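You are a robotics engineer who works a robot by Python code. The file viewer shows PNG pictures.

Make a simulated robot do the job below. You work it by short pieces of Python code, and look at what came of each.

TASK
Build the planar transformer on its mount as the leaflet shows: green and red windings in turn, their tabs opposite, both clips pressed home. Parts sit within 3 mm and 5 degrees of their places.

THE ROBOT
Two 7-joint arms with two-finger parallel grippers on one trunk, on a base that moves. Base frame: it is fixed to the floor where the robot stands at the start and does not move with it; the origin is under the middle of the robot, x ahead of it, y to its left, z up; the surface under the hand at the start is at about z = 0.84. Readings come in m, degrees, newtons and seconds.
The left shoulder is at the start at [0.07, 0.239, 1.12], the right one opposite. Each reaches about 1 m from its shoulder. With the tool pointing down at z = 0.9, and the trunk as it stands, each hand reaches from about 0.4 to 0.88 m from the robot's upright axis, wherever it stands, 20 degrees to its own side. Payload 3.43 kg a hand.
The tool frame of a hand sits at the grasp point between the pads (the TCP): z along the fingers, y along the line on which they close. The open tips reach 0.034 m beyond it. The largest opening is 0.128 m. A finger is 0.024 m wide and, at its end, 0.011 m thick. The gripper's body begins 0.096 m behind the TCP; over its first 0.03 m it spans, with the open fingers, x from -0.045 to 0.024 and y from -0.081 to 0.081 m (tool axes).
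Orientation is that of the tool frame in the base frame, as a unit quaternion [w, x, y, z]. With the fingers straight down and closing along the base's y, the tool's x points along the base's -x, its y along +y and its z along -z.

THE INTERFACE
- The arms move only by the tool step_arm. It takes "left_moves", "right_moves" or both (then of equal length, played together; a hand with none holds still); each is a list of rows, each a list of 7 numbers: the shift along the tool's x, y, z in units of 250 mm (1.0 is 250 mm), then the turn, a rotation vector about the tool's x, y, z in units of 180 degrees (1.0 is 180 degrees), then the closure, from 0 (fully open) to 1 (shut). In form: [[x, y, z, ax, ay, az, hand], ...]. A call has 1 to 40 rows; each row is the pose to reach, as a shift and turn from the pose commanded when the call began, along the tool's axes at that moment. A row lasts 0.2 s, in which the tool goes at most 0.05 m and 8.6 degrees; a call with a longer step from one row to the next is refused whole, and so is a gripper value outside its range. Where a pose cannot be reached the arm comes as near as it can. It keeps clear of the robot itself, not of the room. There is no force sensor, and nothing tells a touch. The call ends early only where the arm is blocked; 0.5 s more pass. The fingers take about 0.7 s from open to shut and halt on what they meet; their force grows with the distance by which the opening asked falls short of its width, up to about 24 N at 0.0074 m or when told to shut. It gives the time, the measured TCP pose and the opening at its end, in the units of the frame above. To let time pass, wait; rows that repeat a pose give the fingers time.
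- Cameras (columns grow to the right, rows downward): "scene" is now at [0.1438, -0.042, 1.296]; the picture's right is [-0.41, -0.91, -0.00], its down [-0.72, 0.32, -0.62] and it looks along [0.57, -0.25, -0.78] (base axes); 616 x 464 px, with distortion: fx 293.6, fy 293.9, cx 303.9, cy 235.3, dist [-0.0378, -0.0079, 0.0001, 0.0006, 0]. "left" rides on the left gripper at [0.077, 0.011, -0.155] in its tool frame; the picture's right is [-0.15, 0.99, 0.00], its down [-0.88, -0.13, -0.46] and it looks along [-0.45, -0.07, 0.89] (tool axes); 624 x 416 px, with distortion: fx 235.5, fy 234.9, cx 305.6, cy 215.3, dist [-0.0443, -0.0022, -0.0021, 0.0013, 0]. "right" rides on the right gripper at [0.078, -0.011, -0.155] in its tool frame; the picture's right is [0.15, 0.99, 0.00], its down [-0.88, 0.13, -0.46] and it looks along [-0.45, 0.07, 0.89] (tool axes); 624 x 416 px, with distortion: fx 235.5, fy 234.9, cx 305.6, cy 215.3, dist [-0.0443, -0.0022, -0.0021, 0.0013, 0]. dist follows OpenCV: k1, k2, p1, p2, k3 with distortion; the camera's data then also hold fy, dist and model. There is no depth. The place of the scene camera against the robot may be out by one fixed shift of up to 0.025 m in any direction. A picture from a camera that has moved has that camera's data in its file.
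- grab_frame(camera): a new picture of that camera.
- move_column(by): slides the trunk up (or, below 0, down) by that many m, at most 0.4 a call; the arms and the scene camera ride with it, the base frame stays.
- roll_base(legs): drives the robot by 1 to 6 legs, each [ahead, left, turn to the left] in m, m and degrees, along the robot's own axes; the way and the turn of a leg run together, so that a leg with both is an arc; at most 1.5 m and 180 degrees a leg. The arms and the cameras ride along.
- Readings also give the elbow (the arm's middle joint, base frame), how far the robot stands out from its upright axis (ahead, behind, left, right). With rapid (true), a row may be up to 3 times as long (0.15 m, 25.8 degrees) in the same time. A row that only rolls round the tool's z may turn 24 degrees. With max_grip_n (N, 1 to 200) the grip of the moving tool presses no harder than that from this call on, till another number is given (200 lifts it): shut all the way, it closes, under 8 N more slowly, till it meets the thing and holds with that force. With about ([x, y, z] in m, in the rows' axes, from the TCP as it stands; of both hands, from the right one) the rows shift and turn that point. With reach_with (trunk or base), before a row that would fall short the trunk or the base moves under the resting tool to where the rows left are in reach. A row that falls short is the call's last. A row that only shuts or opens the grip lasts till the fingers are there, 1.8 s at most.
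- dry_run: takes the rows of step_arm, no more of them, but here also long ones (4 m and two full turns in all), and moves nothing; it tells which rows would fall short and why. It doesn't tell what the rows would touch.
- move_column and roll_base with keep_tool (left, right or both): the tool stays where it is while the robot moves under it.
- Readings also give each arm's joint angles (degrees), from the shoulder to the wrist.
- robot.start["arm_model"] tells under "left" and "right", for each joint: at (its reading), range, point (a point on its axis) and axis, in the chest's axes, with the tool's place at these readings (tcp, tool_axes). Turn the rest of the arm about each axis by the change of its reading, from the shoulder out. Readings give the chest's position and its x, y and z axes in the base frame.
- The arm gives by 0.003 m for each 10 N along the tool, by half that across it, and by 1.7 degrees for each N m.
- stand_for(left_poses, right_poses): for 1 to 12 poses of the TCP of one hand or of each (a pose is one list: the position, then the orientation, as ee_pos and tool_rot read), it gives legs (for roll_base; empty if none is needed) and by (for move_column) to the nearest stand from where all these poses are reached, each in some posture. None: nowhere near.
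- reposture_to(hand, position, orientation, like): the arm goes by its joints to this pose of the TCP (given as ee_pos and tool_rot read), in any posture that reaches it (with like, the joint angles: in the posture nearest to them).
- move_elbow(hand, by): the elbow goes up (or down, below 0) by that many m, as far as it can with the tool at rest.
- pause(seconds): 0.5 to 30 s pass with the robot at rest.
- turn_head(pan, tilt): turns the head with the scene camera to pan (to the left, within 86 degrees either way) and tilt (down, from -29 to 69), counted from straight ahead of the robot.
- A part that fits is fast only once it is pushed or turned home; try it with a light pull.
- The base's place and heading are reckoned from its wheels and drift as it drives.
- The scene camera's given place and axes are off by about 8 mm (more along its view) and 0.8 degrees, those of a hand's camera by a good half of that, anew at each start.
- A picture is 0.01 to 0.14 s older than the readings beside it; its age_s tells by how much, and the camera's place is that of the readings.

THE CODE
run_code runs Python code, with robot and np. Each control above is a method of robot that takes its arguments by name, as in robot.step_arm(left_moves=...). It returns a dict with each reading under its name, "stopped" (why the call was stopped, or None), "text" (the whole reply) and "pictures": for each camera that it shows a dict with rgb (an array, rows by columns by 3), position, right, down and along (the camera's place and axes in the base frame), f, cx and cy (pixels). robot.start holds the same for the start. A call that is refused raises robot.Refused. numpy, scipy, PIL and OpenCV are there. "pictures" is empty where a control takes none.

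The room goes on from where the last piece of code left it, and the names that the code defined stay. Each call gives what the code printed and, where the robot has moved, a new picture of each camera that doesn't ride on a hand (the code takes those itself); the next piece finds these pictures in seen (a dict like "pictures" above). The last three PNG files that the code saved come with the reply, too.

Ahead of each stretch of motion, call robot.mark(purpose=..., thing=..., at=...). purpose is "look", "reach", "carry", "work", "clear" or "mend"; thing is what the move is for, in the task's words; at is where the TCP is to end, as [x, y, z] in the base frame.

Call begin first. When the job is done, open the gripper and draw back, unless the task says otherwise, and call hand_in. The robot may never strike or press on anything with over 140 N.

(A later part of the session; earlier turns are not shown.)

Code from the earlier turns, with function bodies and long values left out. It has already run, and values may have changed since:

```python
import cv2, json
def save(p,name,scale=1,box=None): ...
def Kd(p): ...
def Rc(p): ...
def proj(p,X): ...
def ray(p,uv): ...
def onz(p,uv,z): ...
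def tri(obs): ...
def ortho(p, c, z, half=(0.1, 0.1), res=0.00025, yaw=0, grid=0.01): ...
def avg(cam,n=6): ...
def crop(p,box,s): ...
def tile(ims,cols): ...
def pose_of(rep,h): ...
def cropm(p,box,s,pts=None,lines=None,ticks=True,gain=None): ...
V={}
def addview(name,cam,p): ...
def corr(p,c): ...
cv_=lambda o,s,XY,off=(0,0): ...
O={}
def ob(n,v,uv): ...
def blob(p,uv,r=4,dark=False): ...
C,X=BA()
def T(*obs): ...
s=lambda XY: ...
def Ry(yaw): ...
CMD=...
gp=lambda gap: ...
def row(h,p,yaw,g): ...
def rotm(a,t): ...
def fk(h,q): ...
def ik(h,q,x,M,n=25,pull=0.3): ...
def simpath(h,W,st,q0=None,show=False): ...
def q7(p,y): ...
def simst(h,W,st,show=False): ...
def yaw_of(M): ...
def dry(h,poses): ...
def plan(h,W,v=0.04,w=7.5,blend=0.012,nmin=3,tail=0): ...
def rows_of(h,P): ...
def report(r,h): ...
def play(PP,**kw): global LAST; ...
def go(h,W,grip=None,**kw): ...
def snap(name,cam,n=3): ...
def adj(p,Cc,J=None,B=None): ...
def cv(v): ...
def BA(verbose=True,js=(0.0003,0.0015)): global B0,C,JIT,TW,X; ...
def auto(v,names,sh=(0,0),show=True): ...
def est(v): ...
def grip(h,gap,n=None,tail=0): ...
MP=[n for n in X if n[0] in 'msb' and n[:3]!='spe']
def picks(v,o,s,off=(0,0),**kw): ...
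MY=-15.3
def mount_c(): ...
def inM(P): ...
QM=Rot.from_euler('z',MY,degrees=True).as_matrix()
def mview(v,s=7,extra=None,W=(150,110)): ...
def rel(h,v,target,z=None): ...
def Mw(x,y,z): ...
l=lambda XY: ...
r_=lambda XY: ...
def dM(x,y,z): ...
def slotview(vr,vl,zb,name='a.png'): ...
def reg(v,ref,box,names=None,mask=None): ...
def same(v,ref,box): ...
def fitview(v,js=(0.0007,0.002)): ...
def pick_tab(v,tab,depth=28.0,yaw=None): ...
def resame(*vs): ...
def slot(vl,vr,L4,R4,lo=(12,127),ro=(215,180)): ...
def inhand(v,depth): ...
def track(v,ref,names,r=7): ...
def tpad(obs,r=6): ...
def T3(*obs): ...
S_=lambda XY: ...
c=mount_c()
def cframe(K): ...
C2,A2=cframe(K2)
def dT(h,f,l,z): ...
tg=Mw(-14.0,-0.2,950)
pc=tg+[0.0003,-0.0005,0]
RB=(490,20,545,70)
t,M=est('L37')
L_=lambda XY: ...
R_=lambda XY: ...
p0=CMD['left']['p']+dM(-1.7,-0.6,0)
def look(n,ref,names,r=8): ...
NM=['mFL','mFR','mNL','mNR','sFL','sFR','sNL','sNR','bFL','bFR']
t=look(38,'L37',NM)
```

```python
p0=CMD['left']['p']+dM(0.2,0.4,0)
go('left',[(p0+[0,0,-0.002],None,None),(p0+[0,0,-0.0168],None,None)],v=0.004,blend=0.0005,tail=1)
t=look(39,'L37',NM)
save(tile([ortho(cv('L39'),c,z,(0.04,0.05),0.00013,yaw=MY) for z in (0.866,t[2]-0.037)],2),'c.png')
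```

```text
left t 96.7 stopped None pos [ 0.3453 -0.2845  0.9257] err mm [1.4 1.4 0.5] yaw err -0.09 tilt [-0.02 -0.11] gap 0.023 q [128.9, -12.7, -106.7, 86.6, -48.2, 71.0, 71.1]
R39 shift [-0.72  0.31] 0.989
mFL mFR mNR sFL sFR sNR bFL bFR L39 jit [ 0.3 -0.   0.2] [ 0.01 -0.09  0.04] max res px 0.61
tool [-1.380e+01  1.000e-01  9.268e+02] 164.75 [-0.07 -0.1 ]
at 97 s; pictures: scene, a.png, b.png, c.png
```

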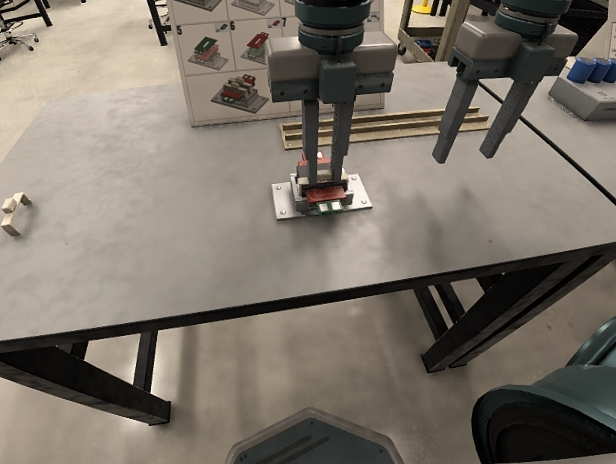

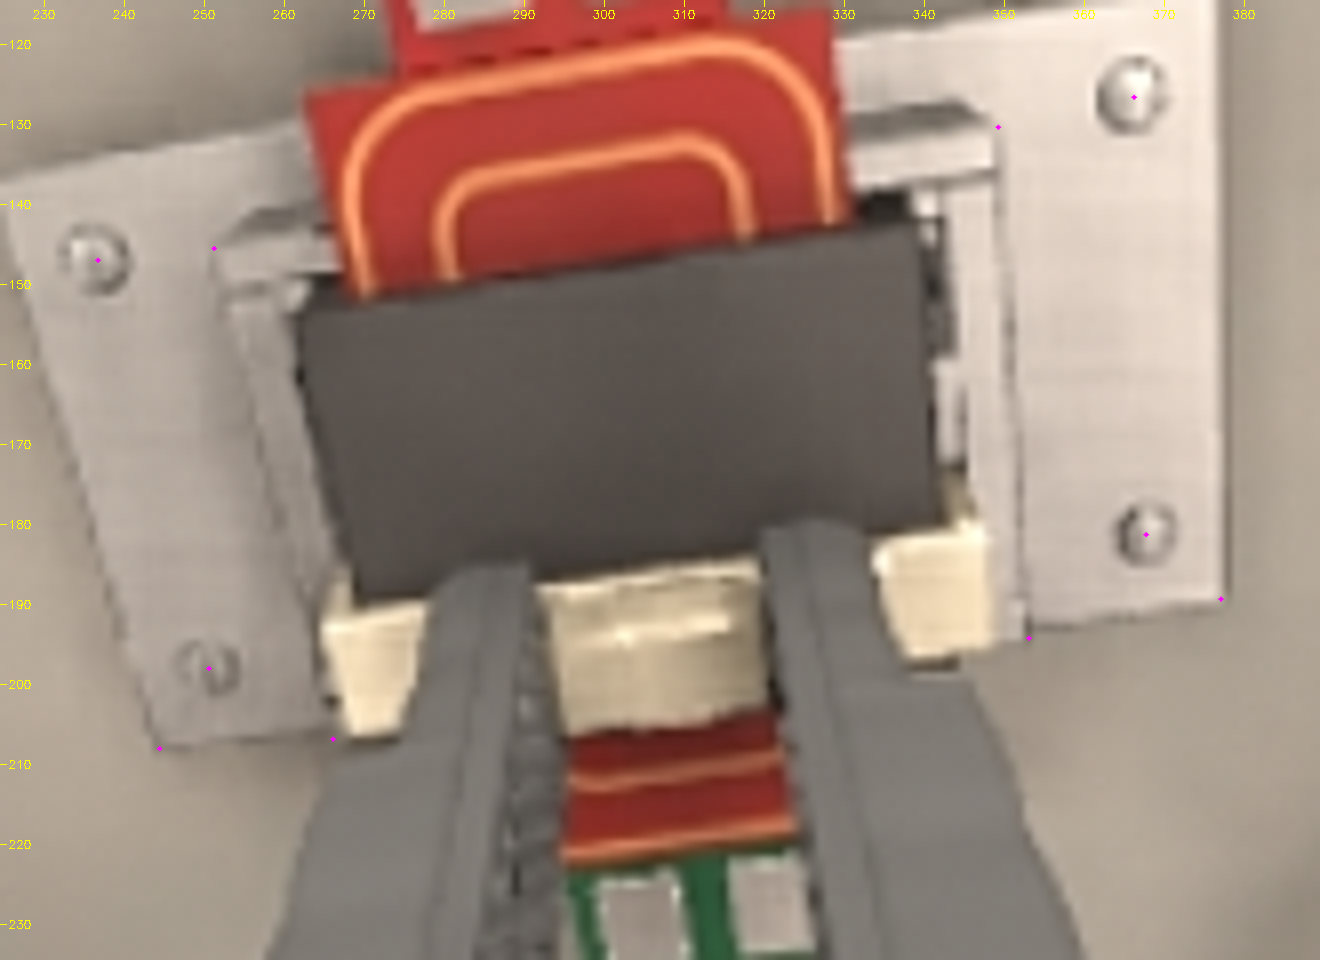

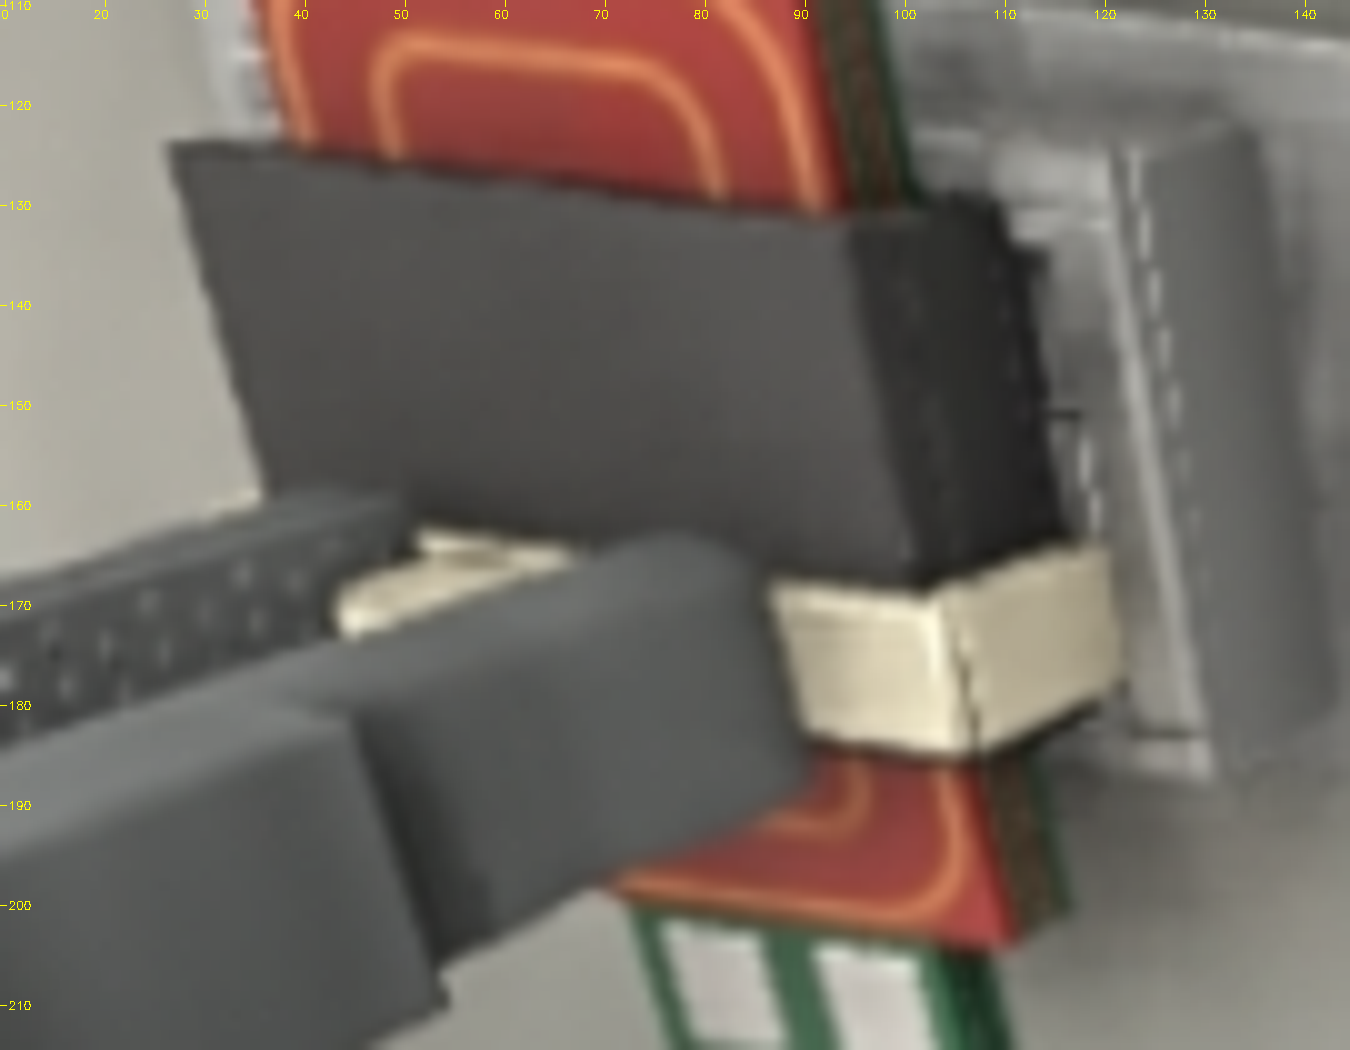

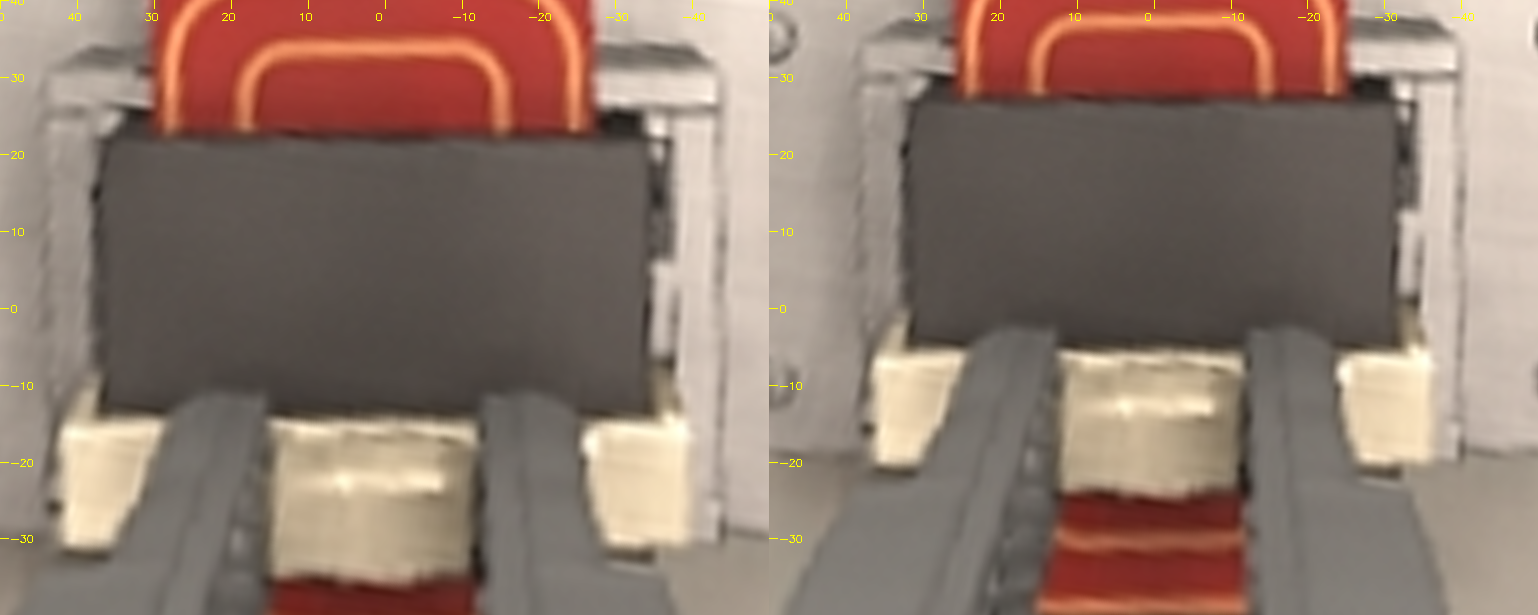

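```python
p0=CMD['left']['p'].copy(); PZ1=p0.copy()
robot.mark(purpose='work',thing='clip',at=(p0+[0,0,-0.002]).tolist())
go('left',[(p0+[0,0,-0.008],None,None)],v=0.003,blend=0.0005,tail=2)
t=look(40,'L39',NM)
print('clip shift in hand',reg('L40','L39',(333,170,352,200)),reg('L40','L39',(293,182,319,208)))
print('clip shift in side view',reg('R40','R39',(92,166,112,187)))
```

```text
left t 98.1 stopped None pos [ 0.3452 -0.2844  0.9257] err mm [1.3 1.5 8.5] yaw err -0.09 tilt [-0.03 -0.23] gap 0.023 q [128.8, -12.7, -106.8, 86.5, -48.3, 71.0, 71.1]
R40 shift [-0.59 -0.34] 0.985
mFL mFR Traceback (most recent call last):
  File "code64", line 5, in <module>
    t=look(40,'L39',NM)
  File "code62", line 10, in look
    u=np.round(O[k][ref]).astype(int); g=proj(p,X[k])[0]-O[k][ref]
               ~~~~^^^^^
KeyError: 'L39'
at 98 s; pictures: scene
```

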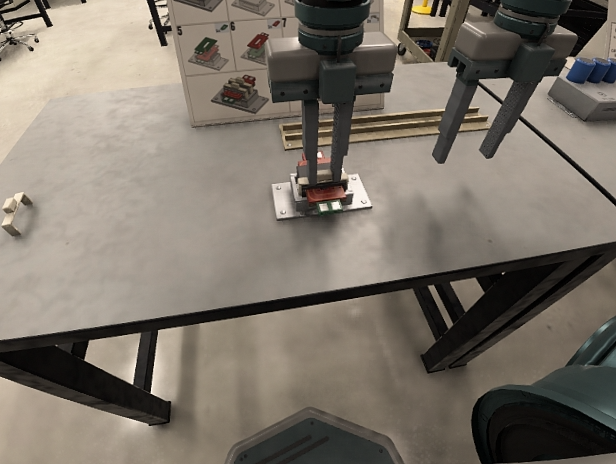

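```python
t=look(40,'L37',NM)
print('clip shift in hand',reg('L40','L39',(333,170,352,200)),reg('L40','L39',(293,182,319,208)))
print('clip shift in side view',reg('R40','R39',(92,166,112,187)),'mount',reg('R40','R39',(105,120,135,150)))
snap('S40','scene')
L_=lambda XY:('L40',(225,115),8,XY); R_=lambda XY:('R40',(10,110),10,XY)
save(cropm(V['S40'],(285,165,360,215),18,gain=(0,200)),'c.png')
```

```text
R40 shift [-0.59 -0.34] 0.985
mFL mFR mNR sFL sFR sNR bFL bFR L40 jit [ 0.2 -0.   0.1] [ 0.01 -0.08  0.06] max res px 0.52
tool [-1.400e+01  1.000e-01  9.268e+02] 164.79 [ 0.01 -0.15]
clip shift in hand (array([-0.0138855 , -0.07092285]), 0.9962015569833534) (array([ 0.39727783, -0.0151825 ]), 0.9931325848318524)
clip shift in side view (array([ 0.39050293, -0.53805542]), 0.9839876444703848) mount (array([-0.02254486, -0.79723358]), 0.9932377568232003)
at 98 s; pictures: a.png, b.png, c.png
```

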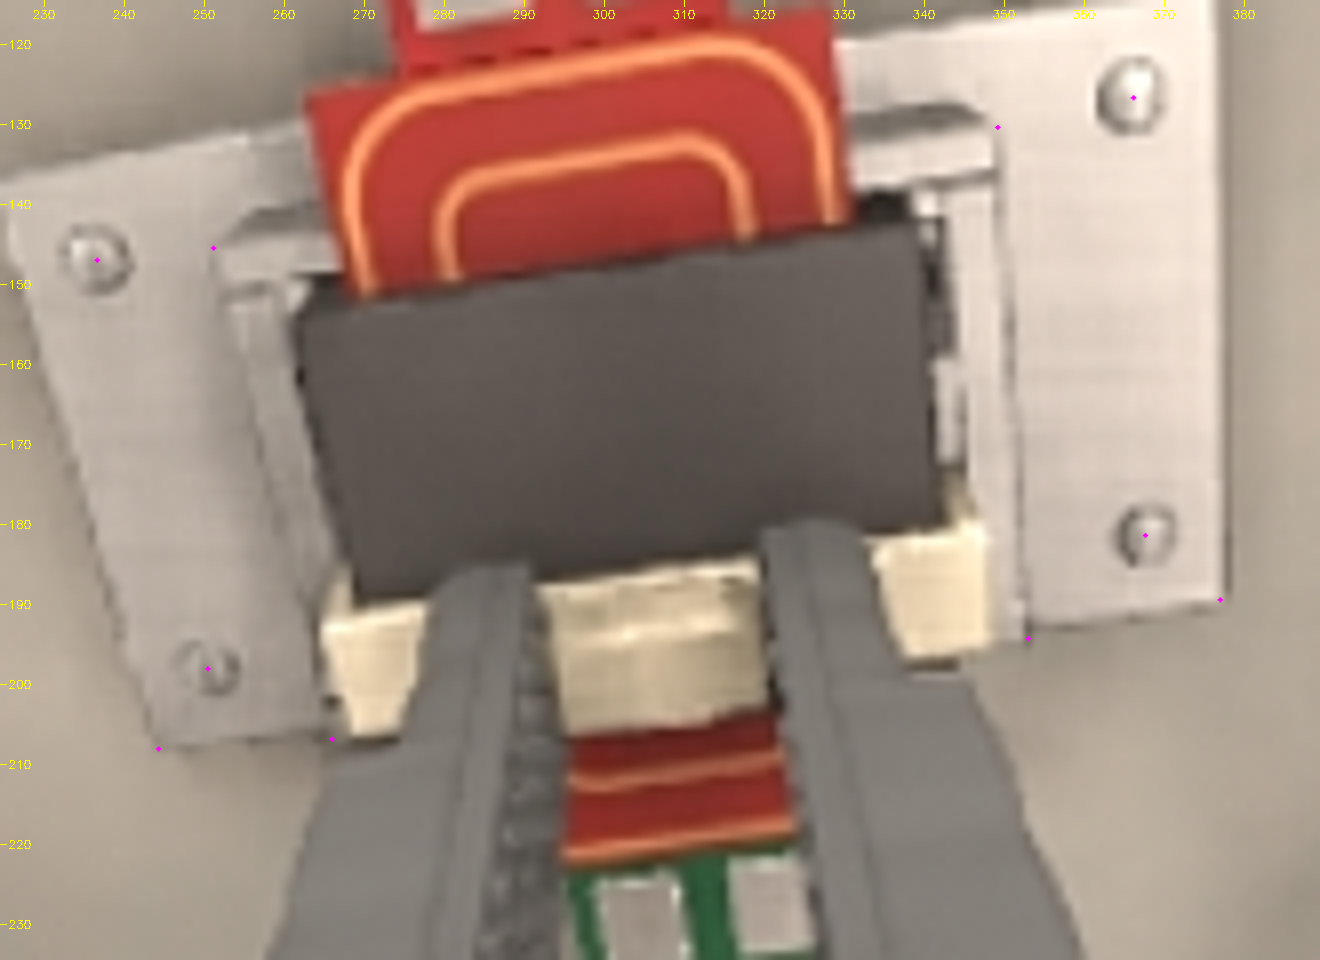

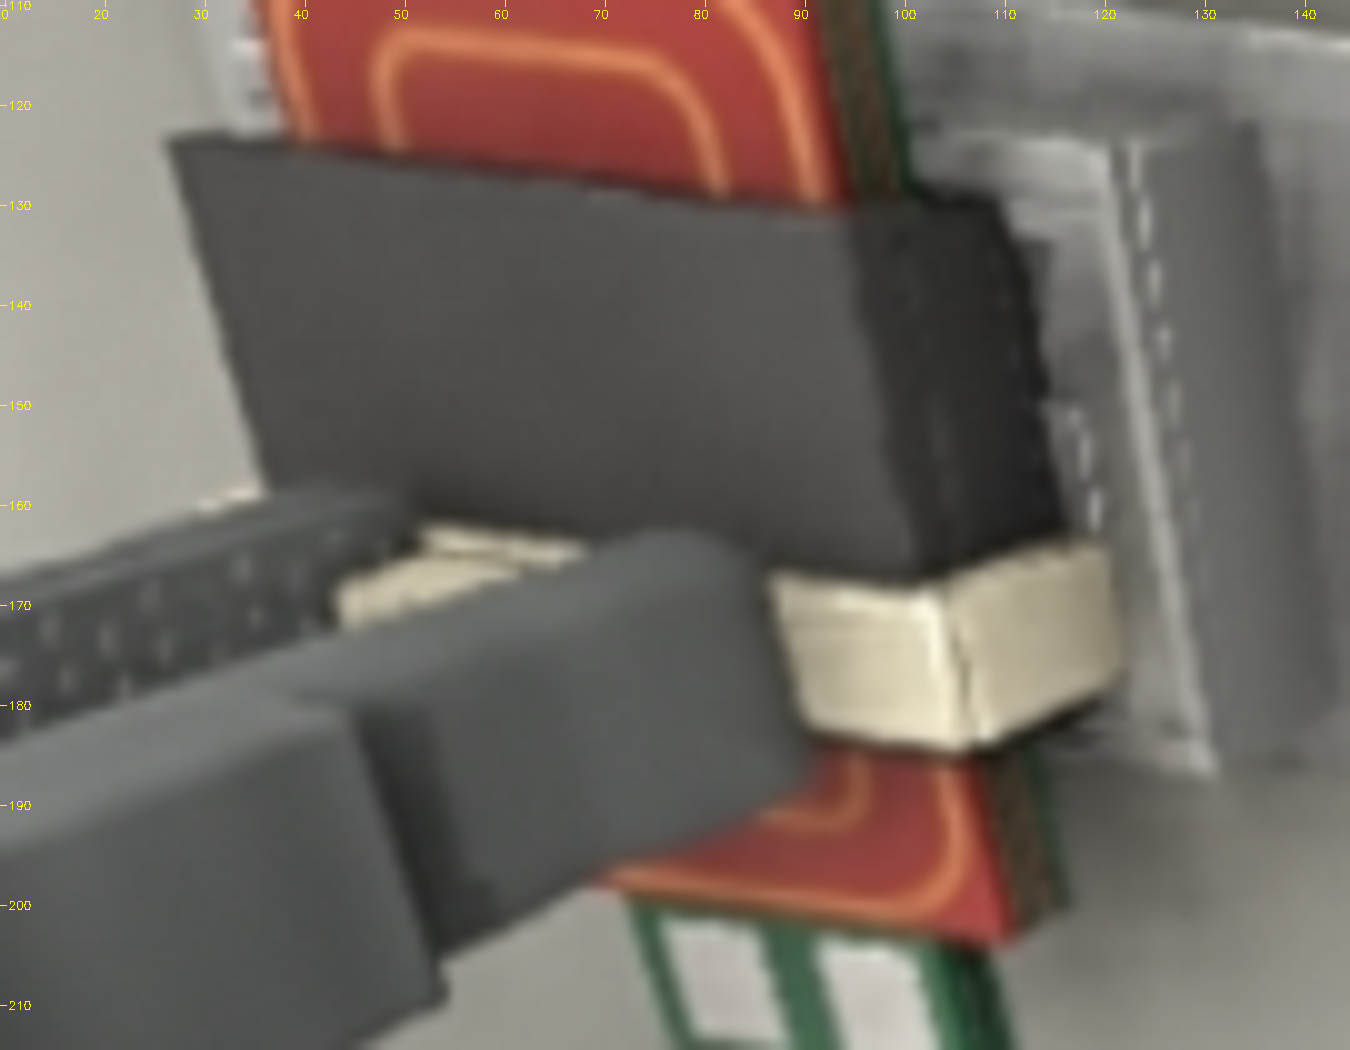

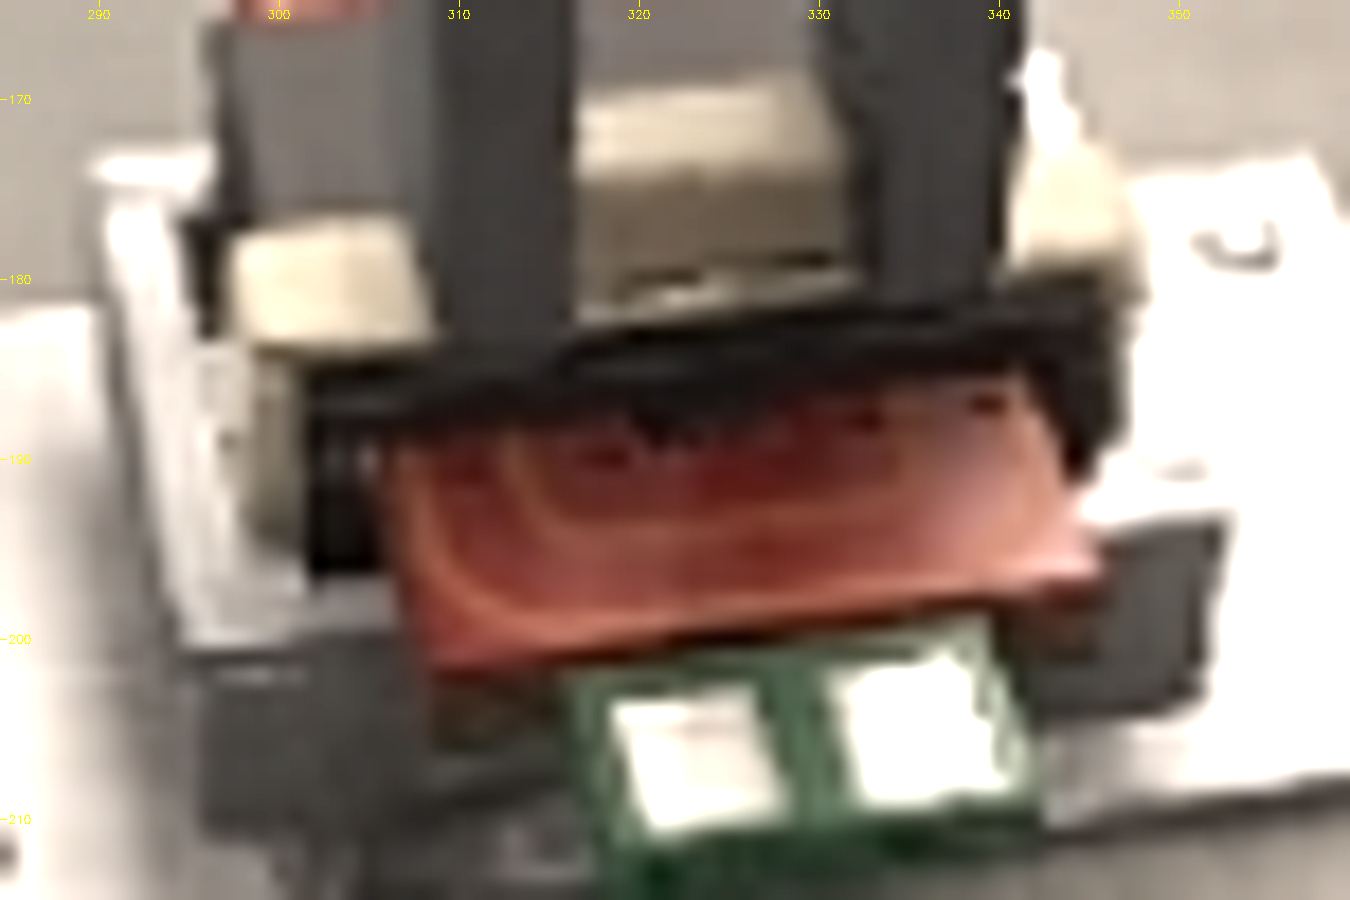

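```python
def side(p,y,xr=(-30,30),zr=(855,915),res=0.1):
    xs=np.arange(xr[0],xr[1],res); zs=np.arange(zr[1],zr[0],-res); A,Z=np.meshgrid(xs,zs)
    c0=mount_c(); P=np.stack([A,np.full_like(A,y),Z],-1).reshape(-1,3)/1000@QM.T+[c0[0],c0[1],0]
    uv=proj(p,P).reshape(*A.shape,2).astype(np.float32); im=cv2.remap(p['rgb'],uv[...,0],uv[...,1],cv2.INTER_CUBIC)
    for z in range(zr[0],zr[1],5):
        i=int((zr[1]-z)/res); cv2.line(im,(0,i),(10,i),(255,255,0),1); cv2.putText(im,str(z),(12,i+4),0,0.4,(255,255,0),1)
    for x in range(xr[0],xr[1],5):
        j=int((x-xr[0])/res); cv2.line(im,(j,0),(j,10),(255,255,0),1); cv2.putText(im,str(x),(j-8,22),0,0.4,(255,255,0),1)
    return im
for v in('R37','R38','R39','R40'): same(v,'R34',(105,118,135,150))
save(tile([side(cv(v),y,(-30,5),res=0.08) for v,y in(('R37',-35.3),('R38',-36.5),('R39',-36.0),('R40',-36.0))],4),'a.png')
```

```text
R37 shift [0.01 1.06] 0.986
R38 shift [-0.15  0.7 ] 0.982
R39 shift [-0.15  0.76] 0.982
R40 shift [-0.19 -0.11] 0.986
at 98 s; pictures: a.png
```

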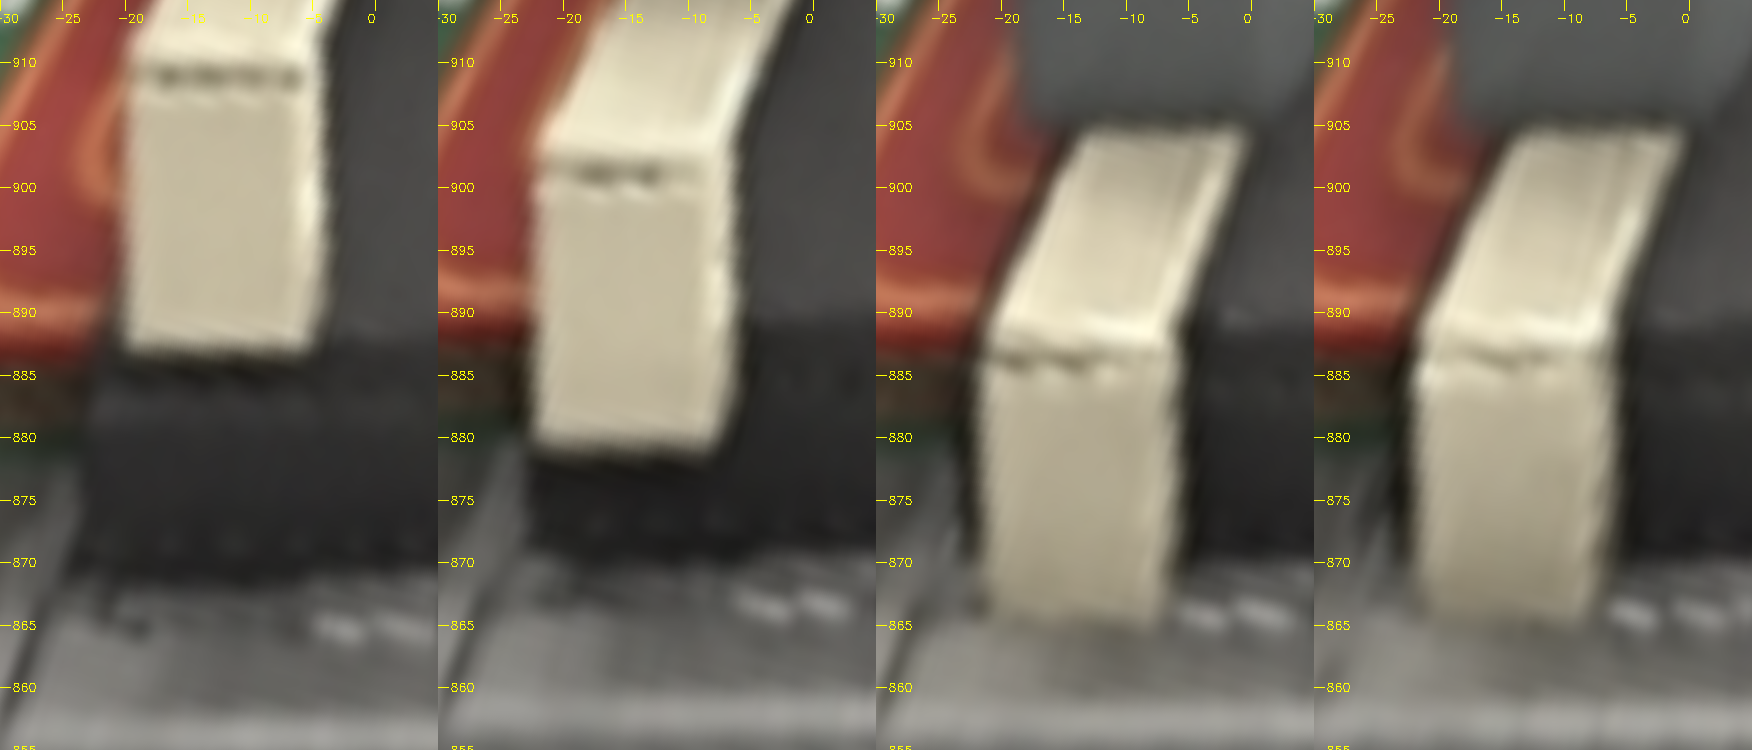

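```python
robot.mark(purpose='work',thing='clip',at=(PZ1+[0,0,0.001]).tolist())
go('left',[(PZ1+[0,0,0.0028],None,None)],v=0.004,blend=0.0005,tail=2)
t=look(41,'L37',NM)
same('R41','R34',(105,118,135,150))
print('scene shift in hand camera',reg('L41','L40',(352,112,378,140)),reg('L41','L40',(275,120,325,145)))
save(tile([side(cv(v),y,(-30,5),res=0.08) for v,y in(('R40',-36.0),('R41',-36.0))],2),'c.png')
```

```text
left t 99.6 stopped None pos [ 0.3453 -0.2845  0.9257] err mm [ 1.4  1.4 -2.3] yaw err -0.09 tilt [-0.14 -0.21] gap 0.023 q [129.0, -12.6, -106.7, 86.8, -48.2, 71.1, 71.2]
R41 shift [-0.58  0.61] 0.991
mFL mFR mNR sFL sFR sNR bFL bFR L41 jit [ 0.3 -0.1  0.1] [ 0.   -0.09  0.04] max res px 0.51
tool [-13.8   0.  926.8] 164.75 [-0.04 -0.08]
R41 shift [-0.3   0.87] 0.979
scene shift in hand camera (array([-0.0892334 ,  0.00131989]), 0.9924340604471786) (array([-0.05126953,  0.11434174]), 0.9947523053099663)
at 100 s; pictures: scene, a.png, b.png, c.png
```

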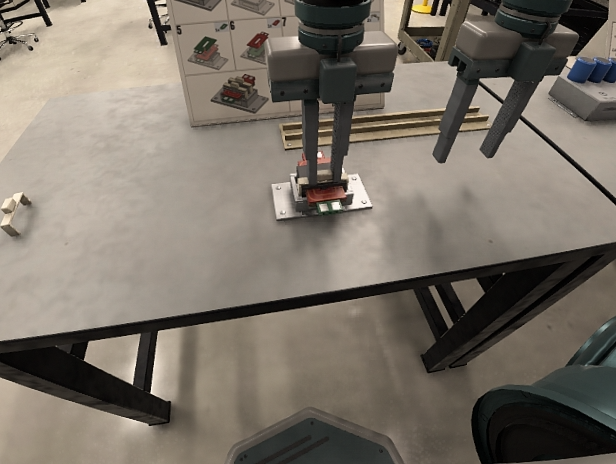

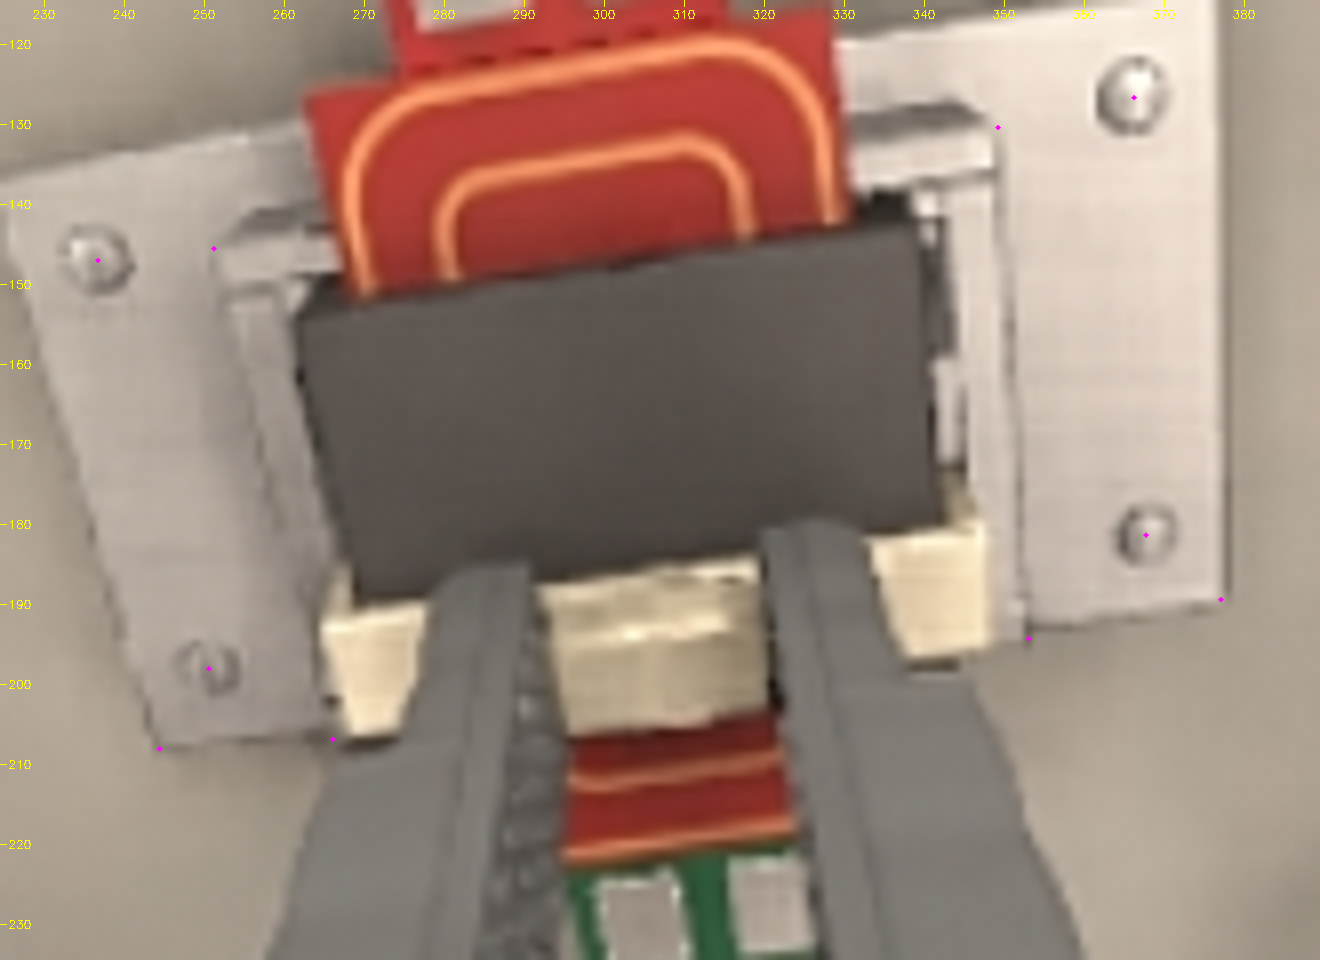

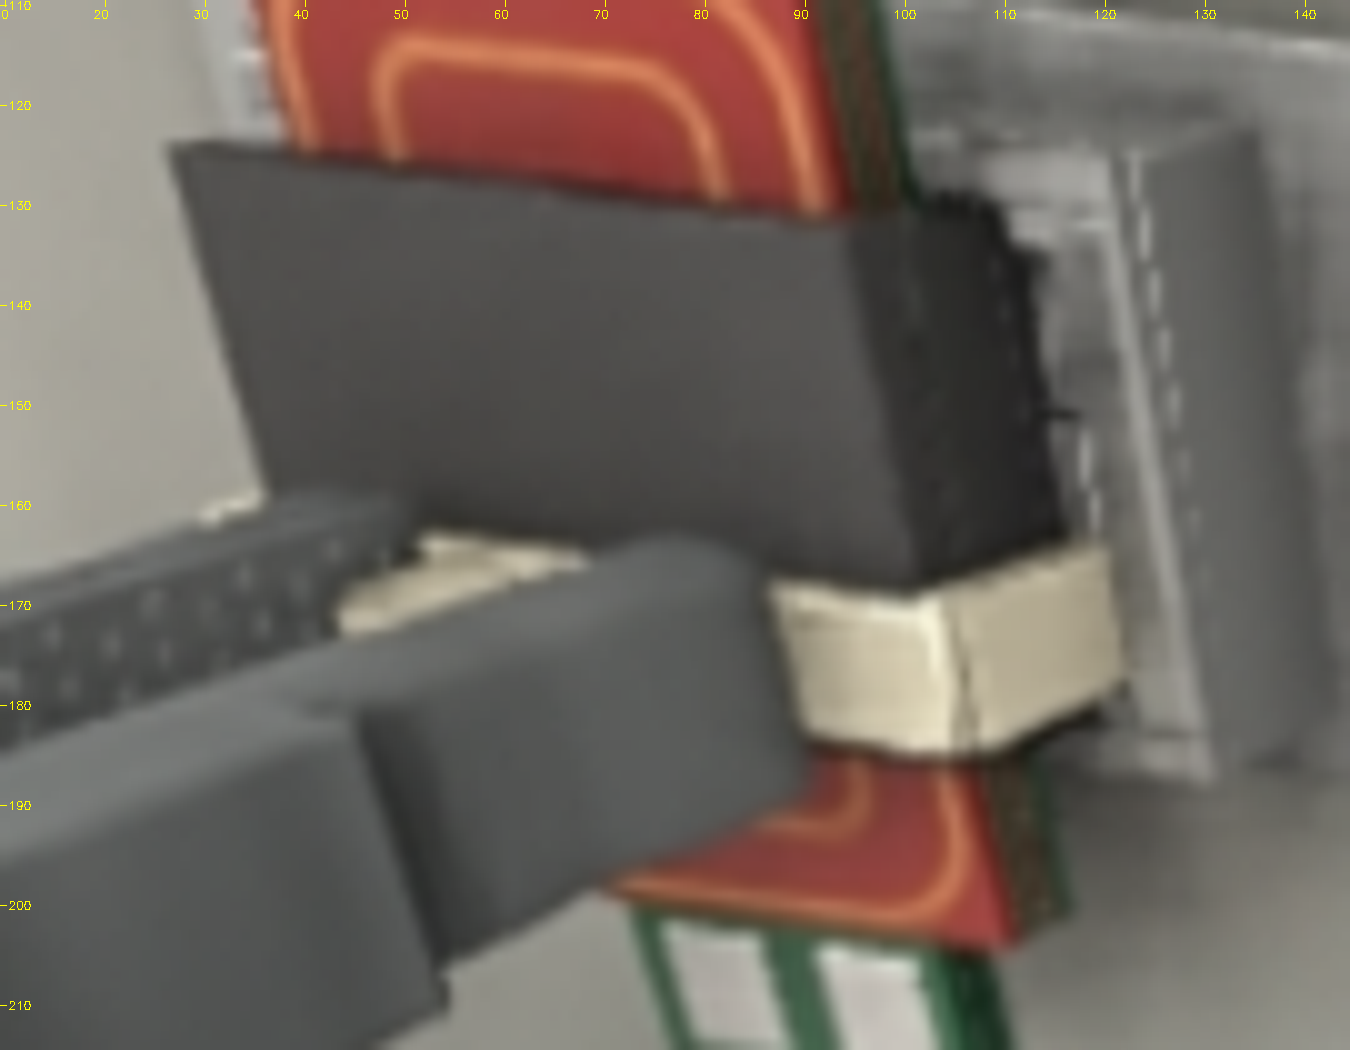

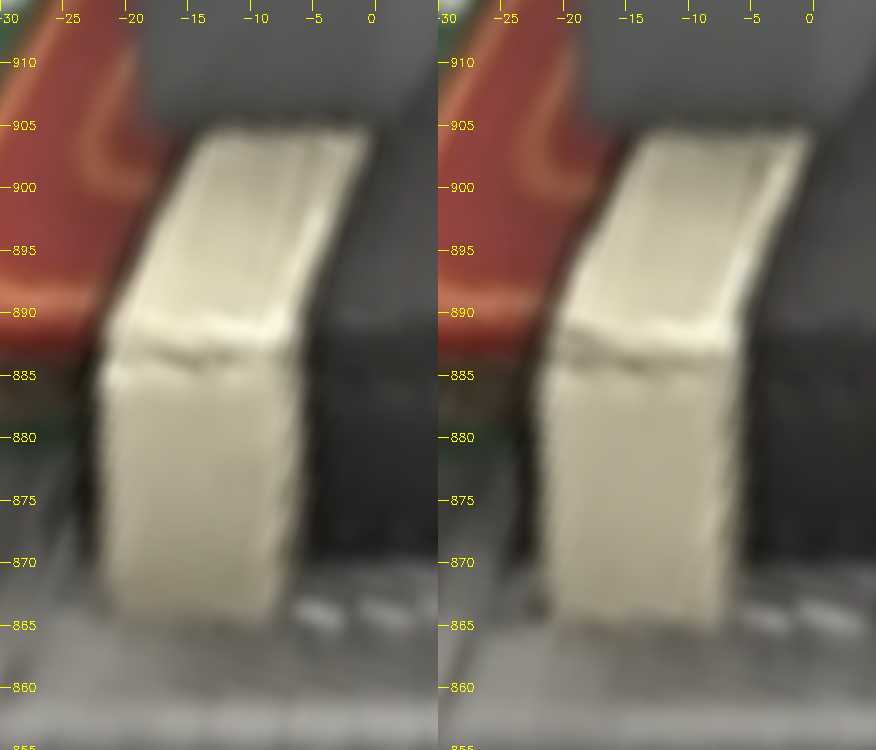

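```python
robot.mark(purpose='clear',thing='clip',at=CMD['left']['p'].tolist())
r=grip('left',0.042)
t=look(42,'L37',['mFL','mFR','sFL','sFR','bFL','bFR','sNR','mNR'])
```

```text
left t 100.2 stopped None pos [ 0.3447 -0.2825  0.9289] err mm [0.8 3.4 0.9] yaw err -0.09 tilt [-0.14 -0.21] gap 0.0424 q [129.1, -12.5, -106.6, 86.8, -48.1, 71.2, 71.2]
R42 shift [ 0.07 -0.05] 0.986
mFL mFR sFL sFR bFL bFR sNR mNR L42 jit [ 0.1 -0.2  0.7] [ 0.   -0.03  0.04] max res px 0.63
tool [-1.490e+01  8.000e-01  9.281e+02] 164.81 [-0.02 -0.06]
at 100 s; pictures: scene, a.png, b.png
```

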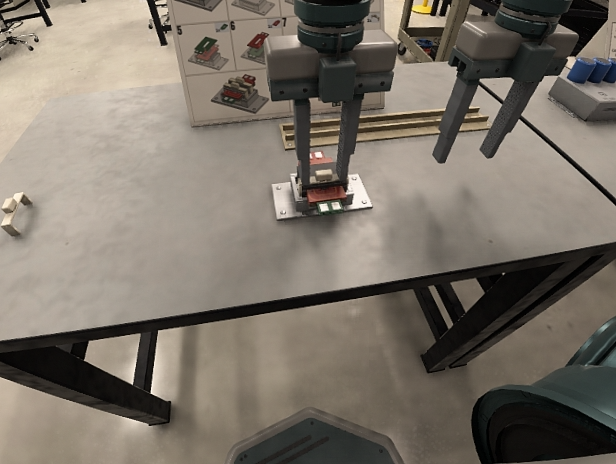

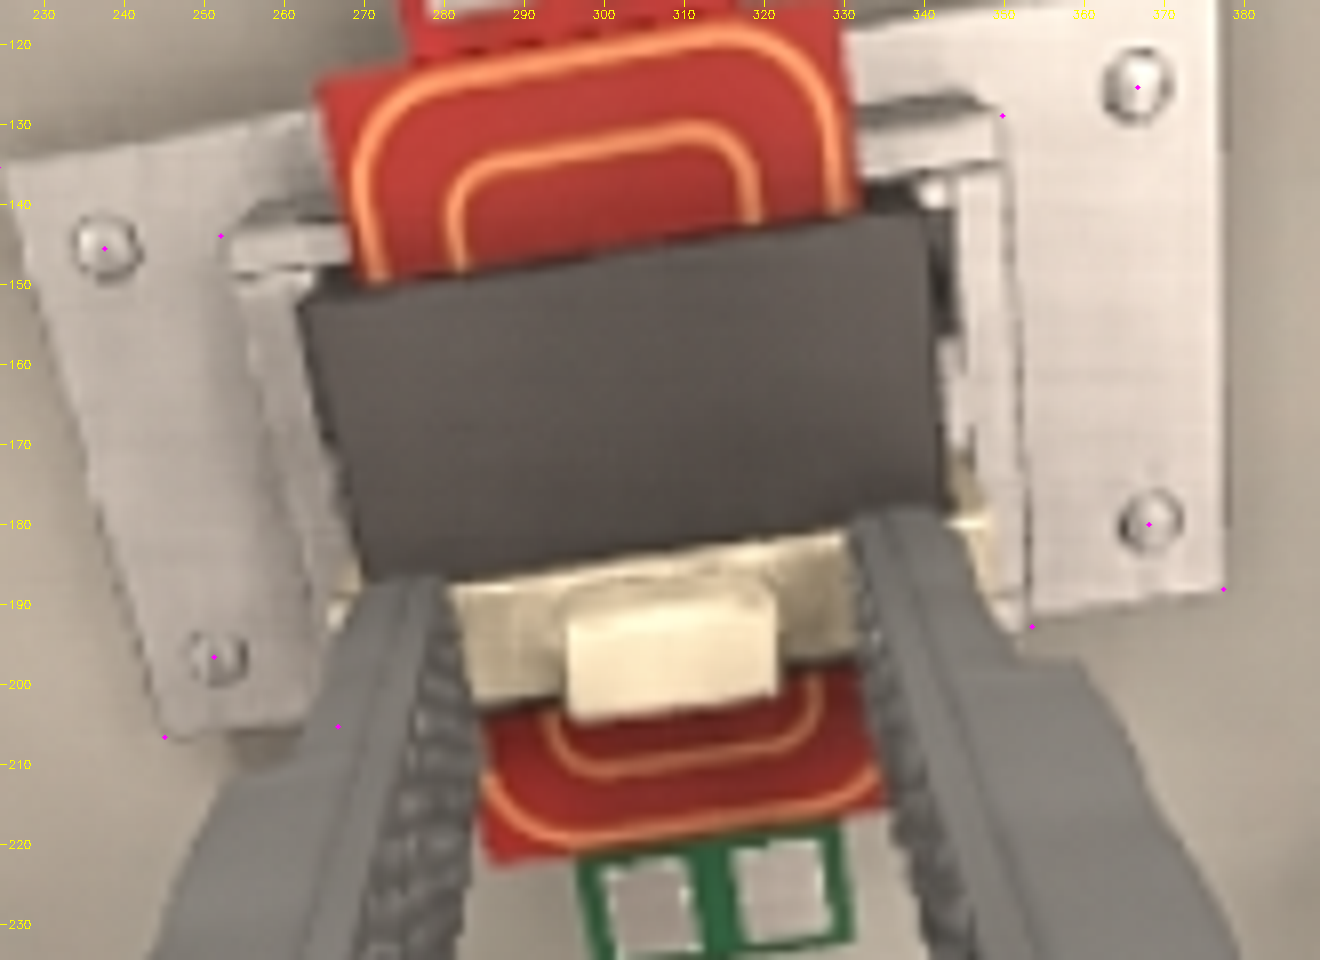

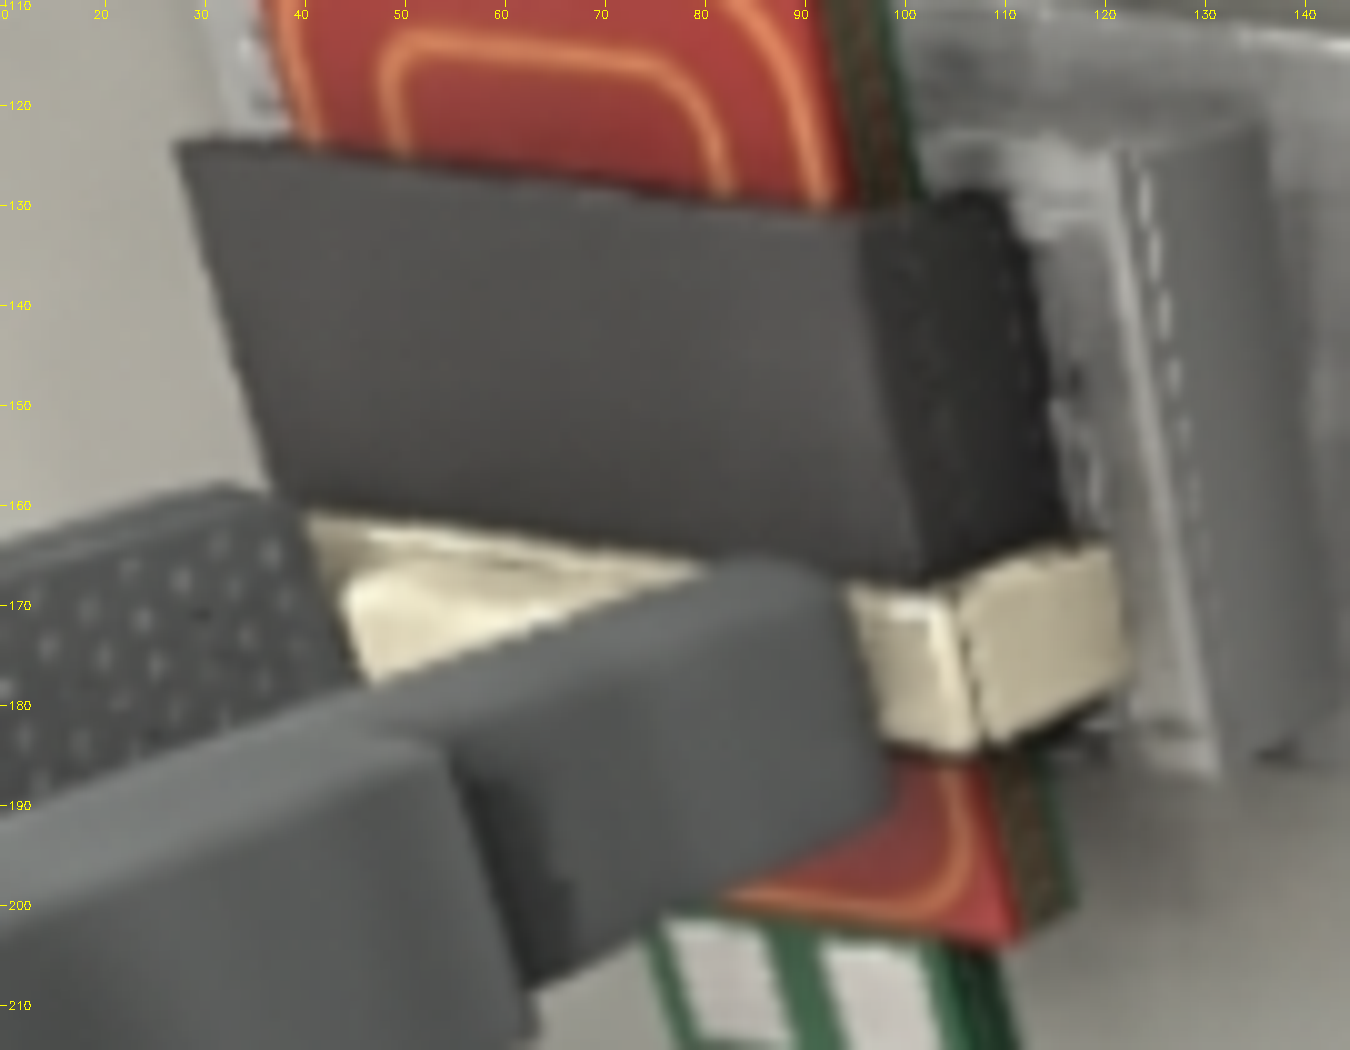

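```python
p0=CMD['left']['p']; tg=np.array([C2[0],C2[1],0.918]); pc=tg+[-0.0003,-0.0012,0]
robot.mark(purpose='reach',thing='clip',at=tg.tolist())
go('left',[(p0+[0,0,0.028],None,None),(pc+[0,0,0.022],A2+90,0.046),(pc,None,None)],v=0.04,w=8.2,blend=0.009)
snap('L43','left');snap('R43','right');snap('S43','scene'); t,M=est('L43'); print(t,yaw_of(M))
save(tile([ortho(cv('L43'),t,z,(0.03,0.05),0.00012,yaw=yaw_of(M)) for z in (0.862,0.8735)],1),'a.png')
save(cropm(V['R43'],(10,65,185,225),7),'b.png'); save(cropm(V['S43'],(265,140,380,228),11),'c.png')
```

```text
left t 103.9 stopped None pos [0.5251 0.1629 0.9184] err mm [1.5 0.8 0.4] yaw err -0.15 tilt [-0.08  0.09] gap 0.045 q [114.9, 39.3, -103.7, 94.3, -71.1, 90.9, -45.1]
[0.52482607 0.16241543 0.91951936] 81.85855559058265
at 104 s; pictures: scene, a.png, b.png, c.png
```

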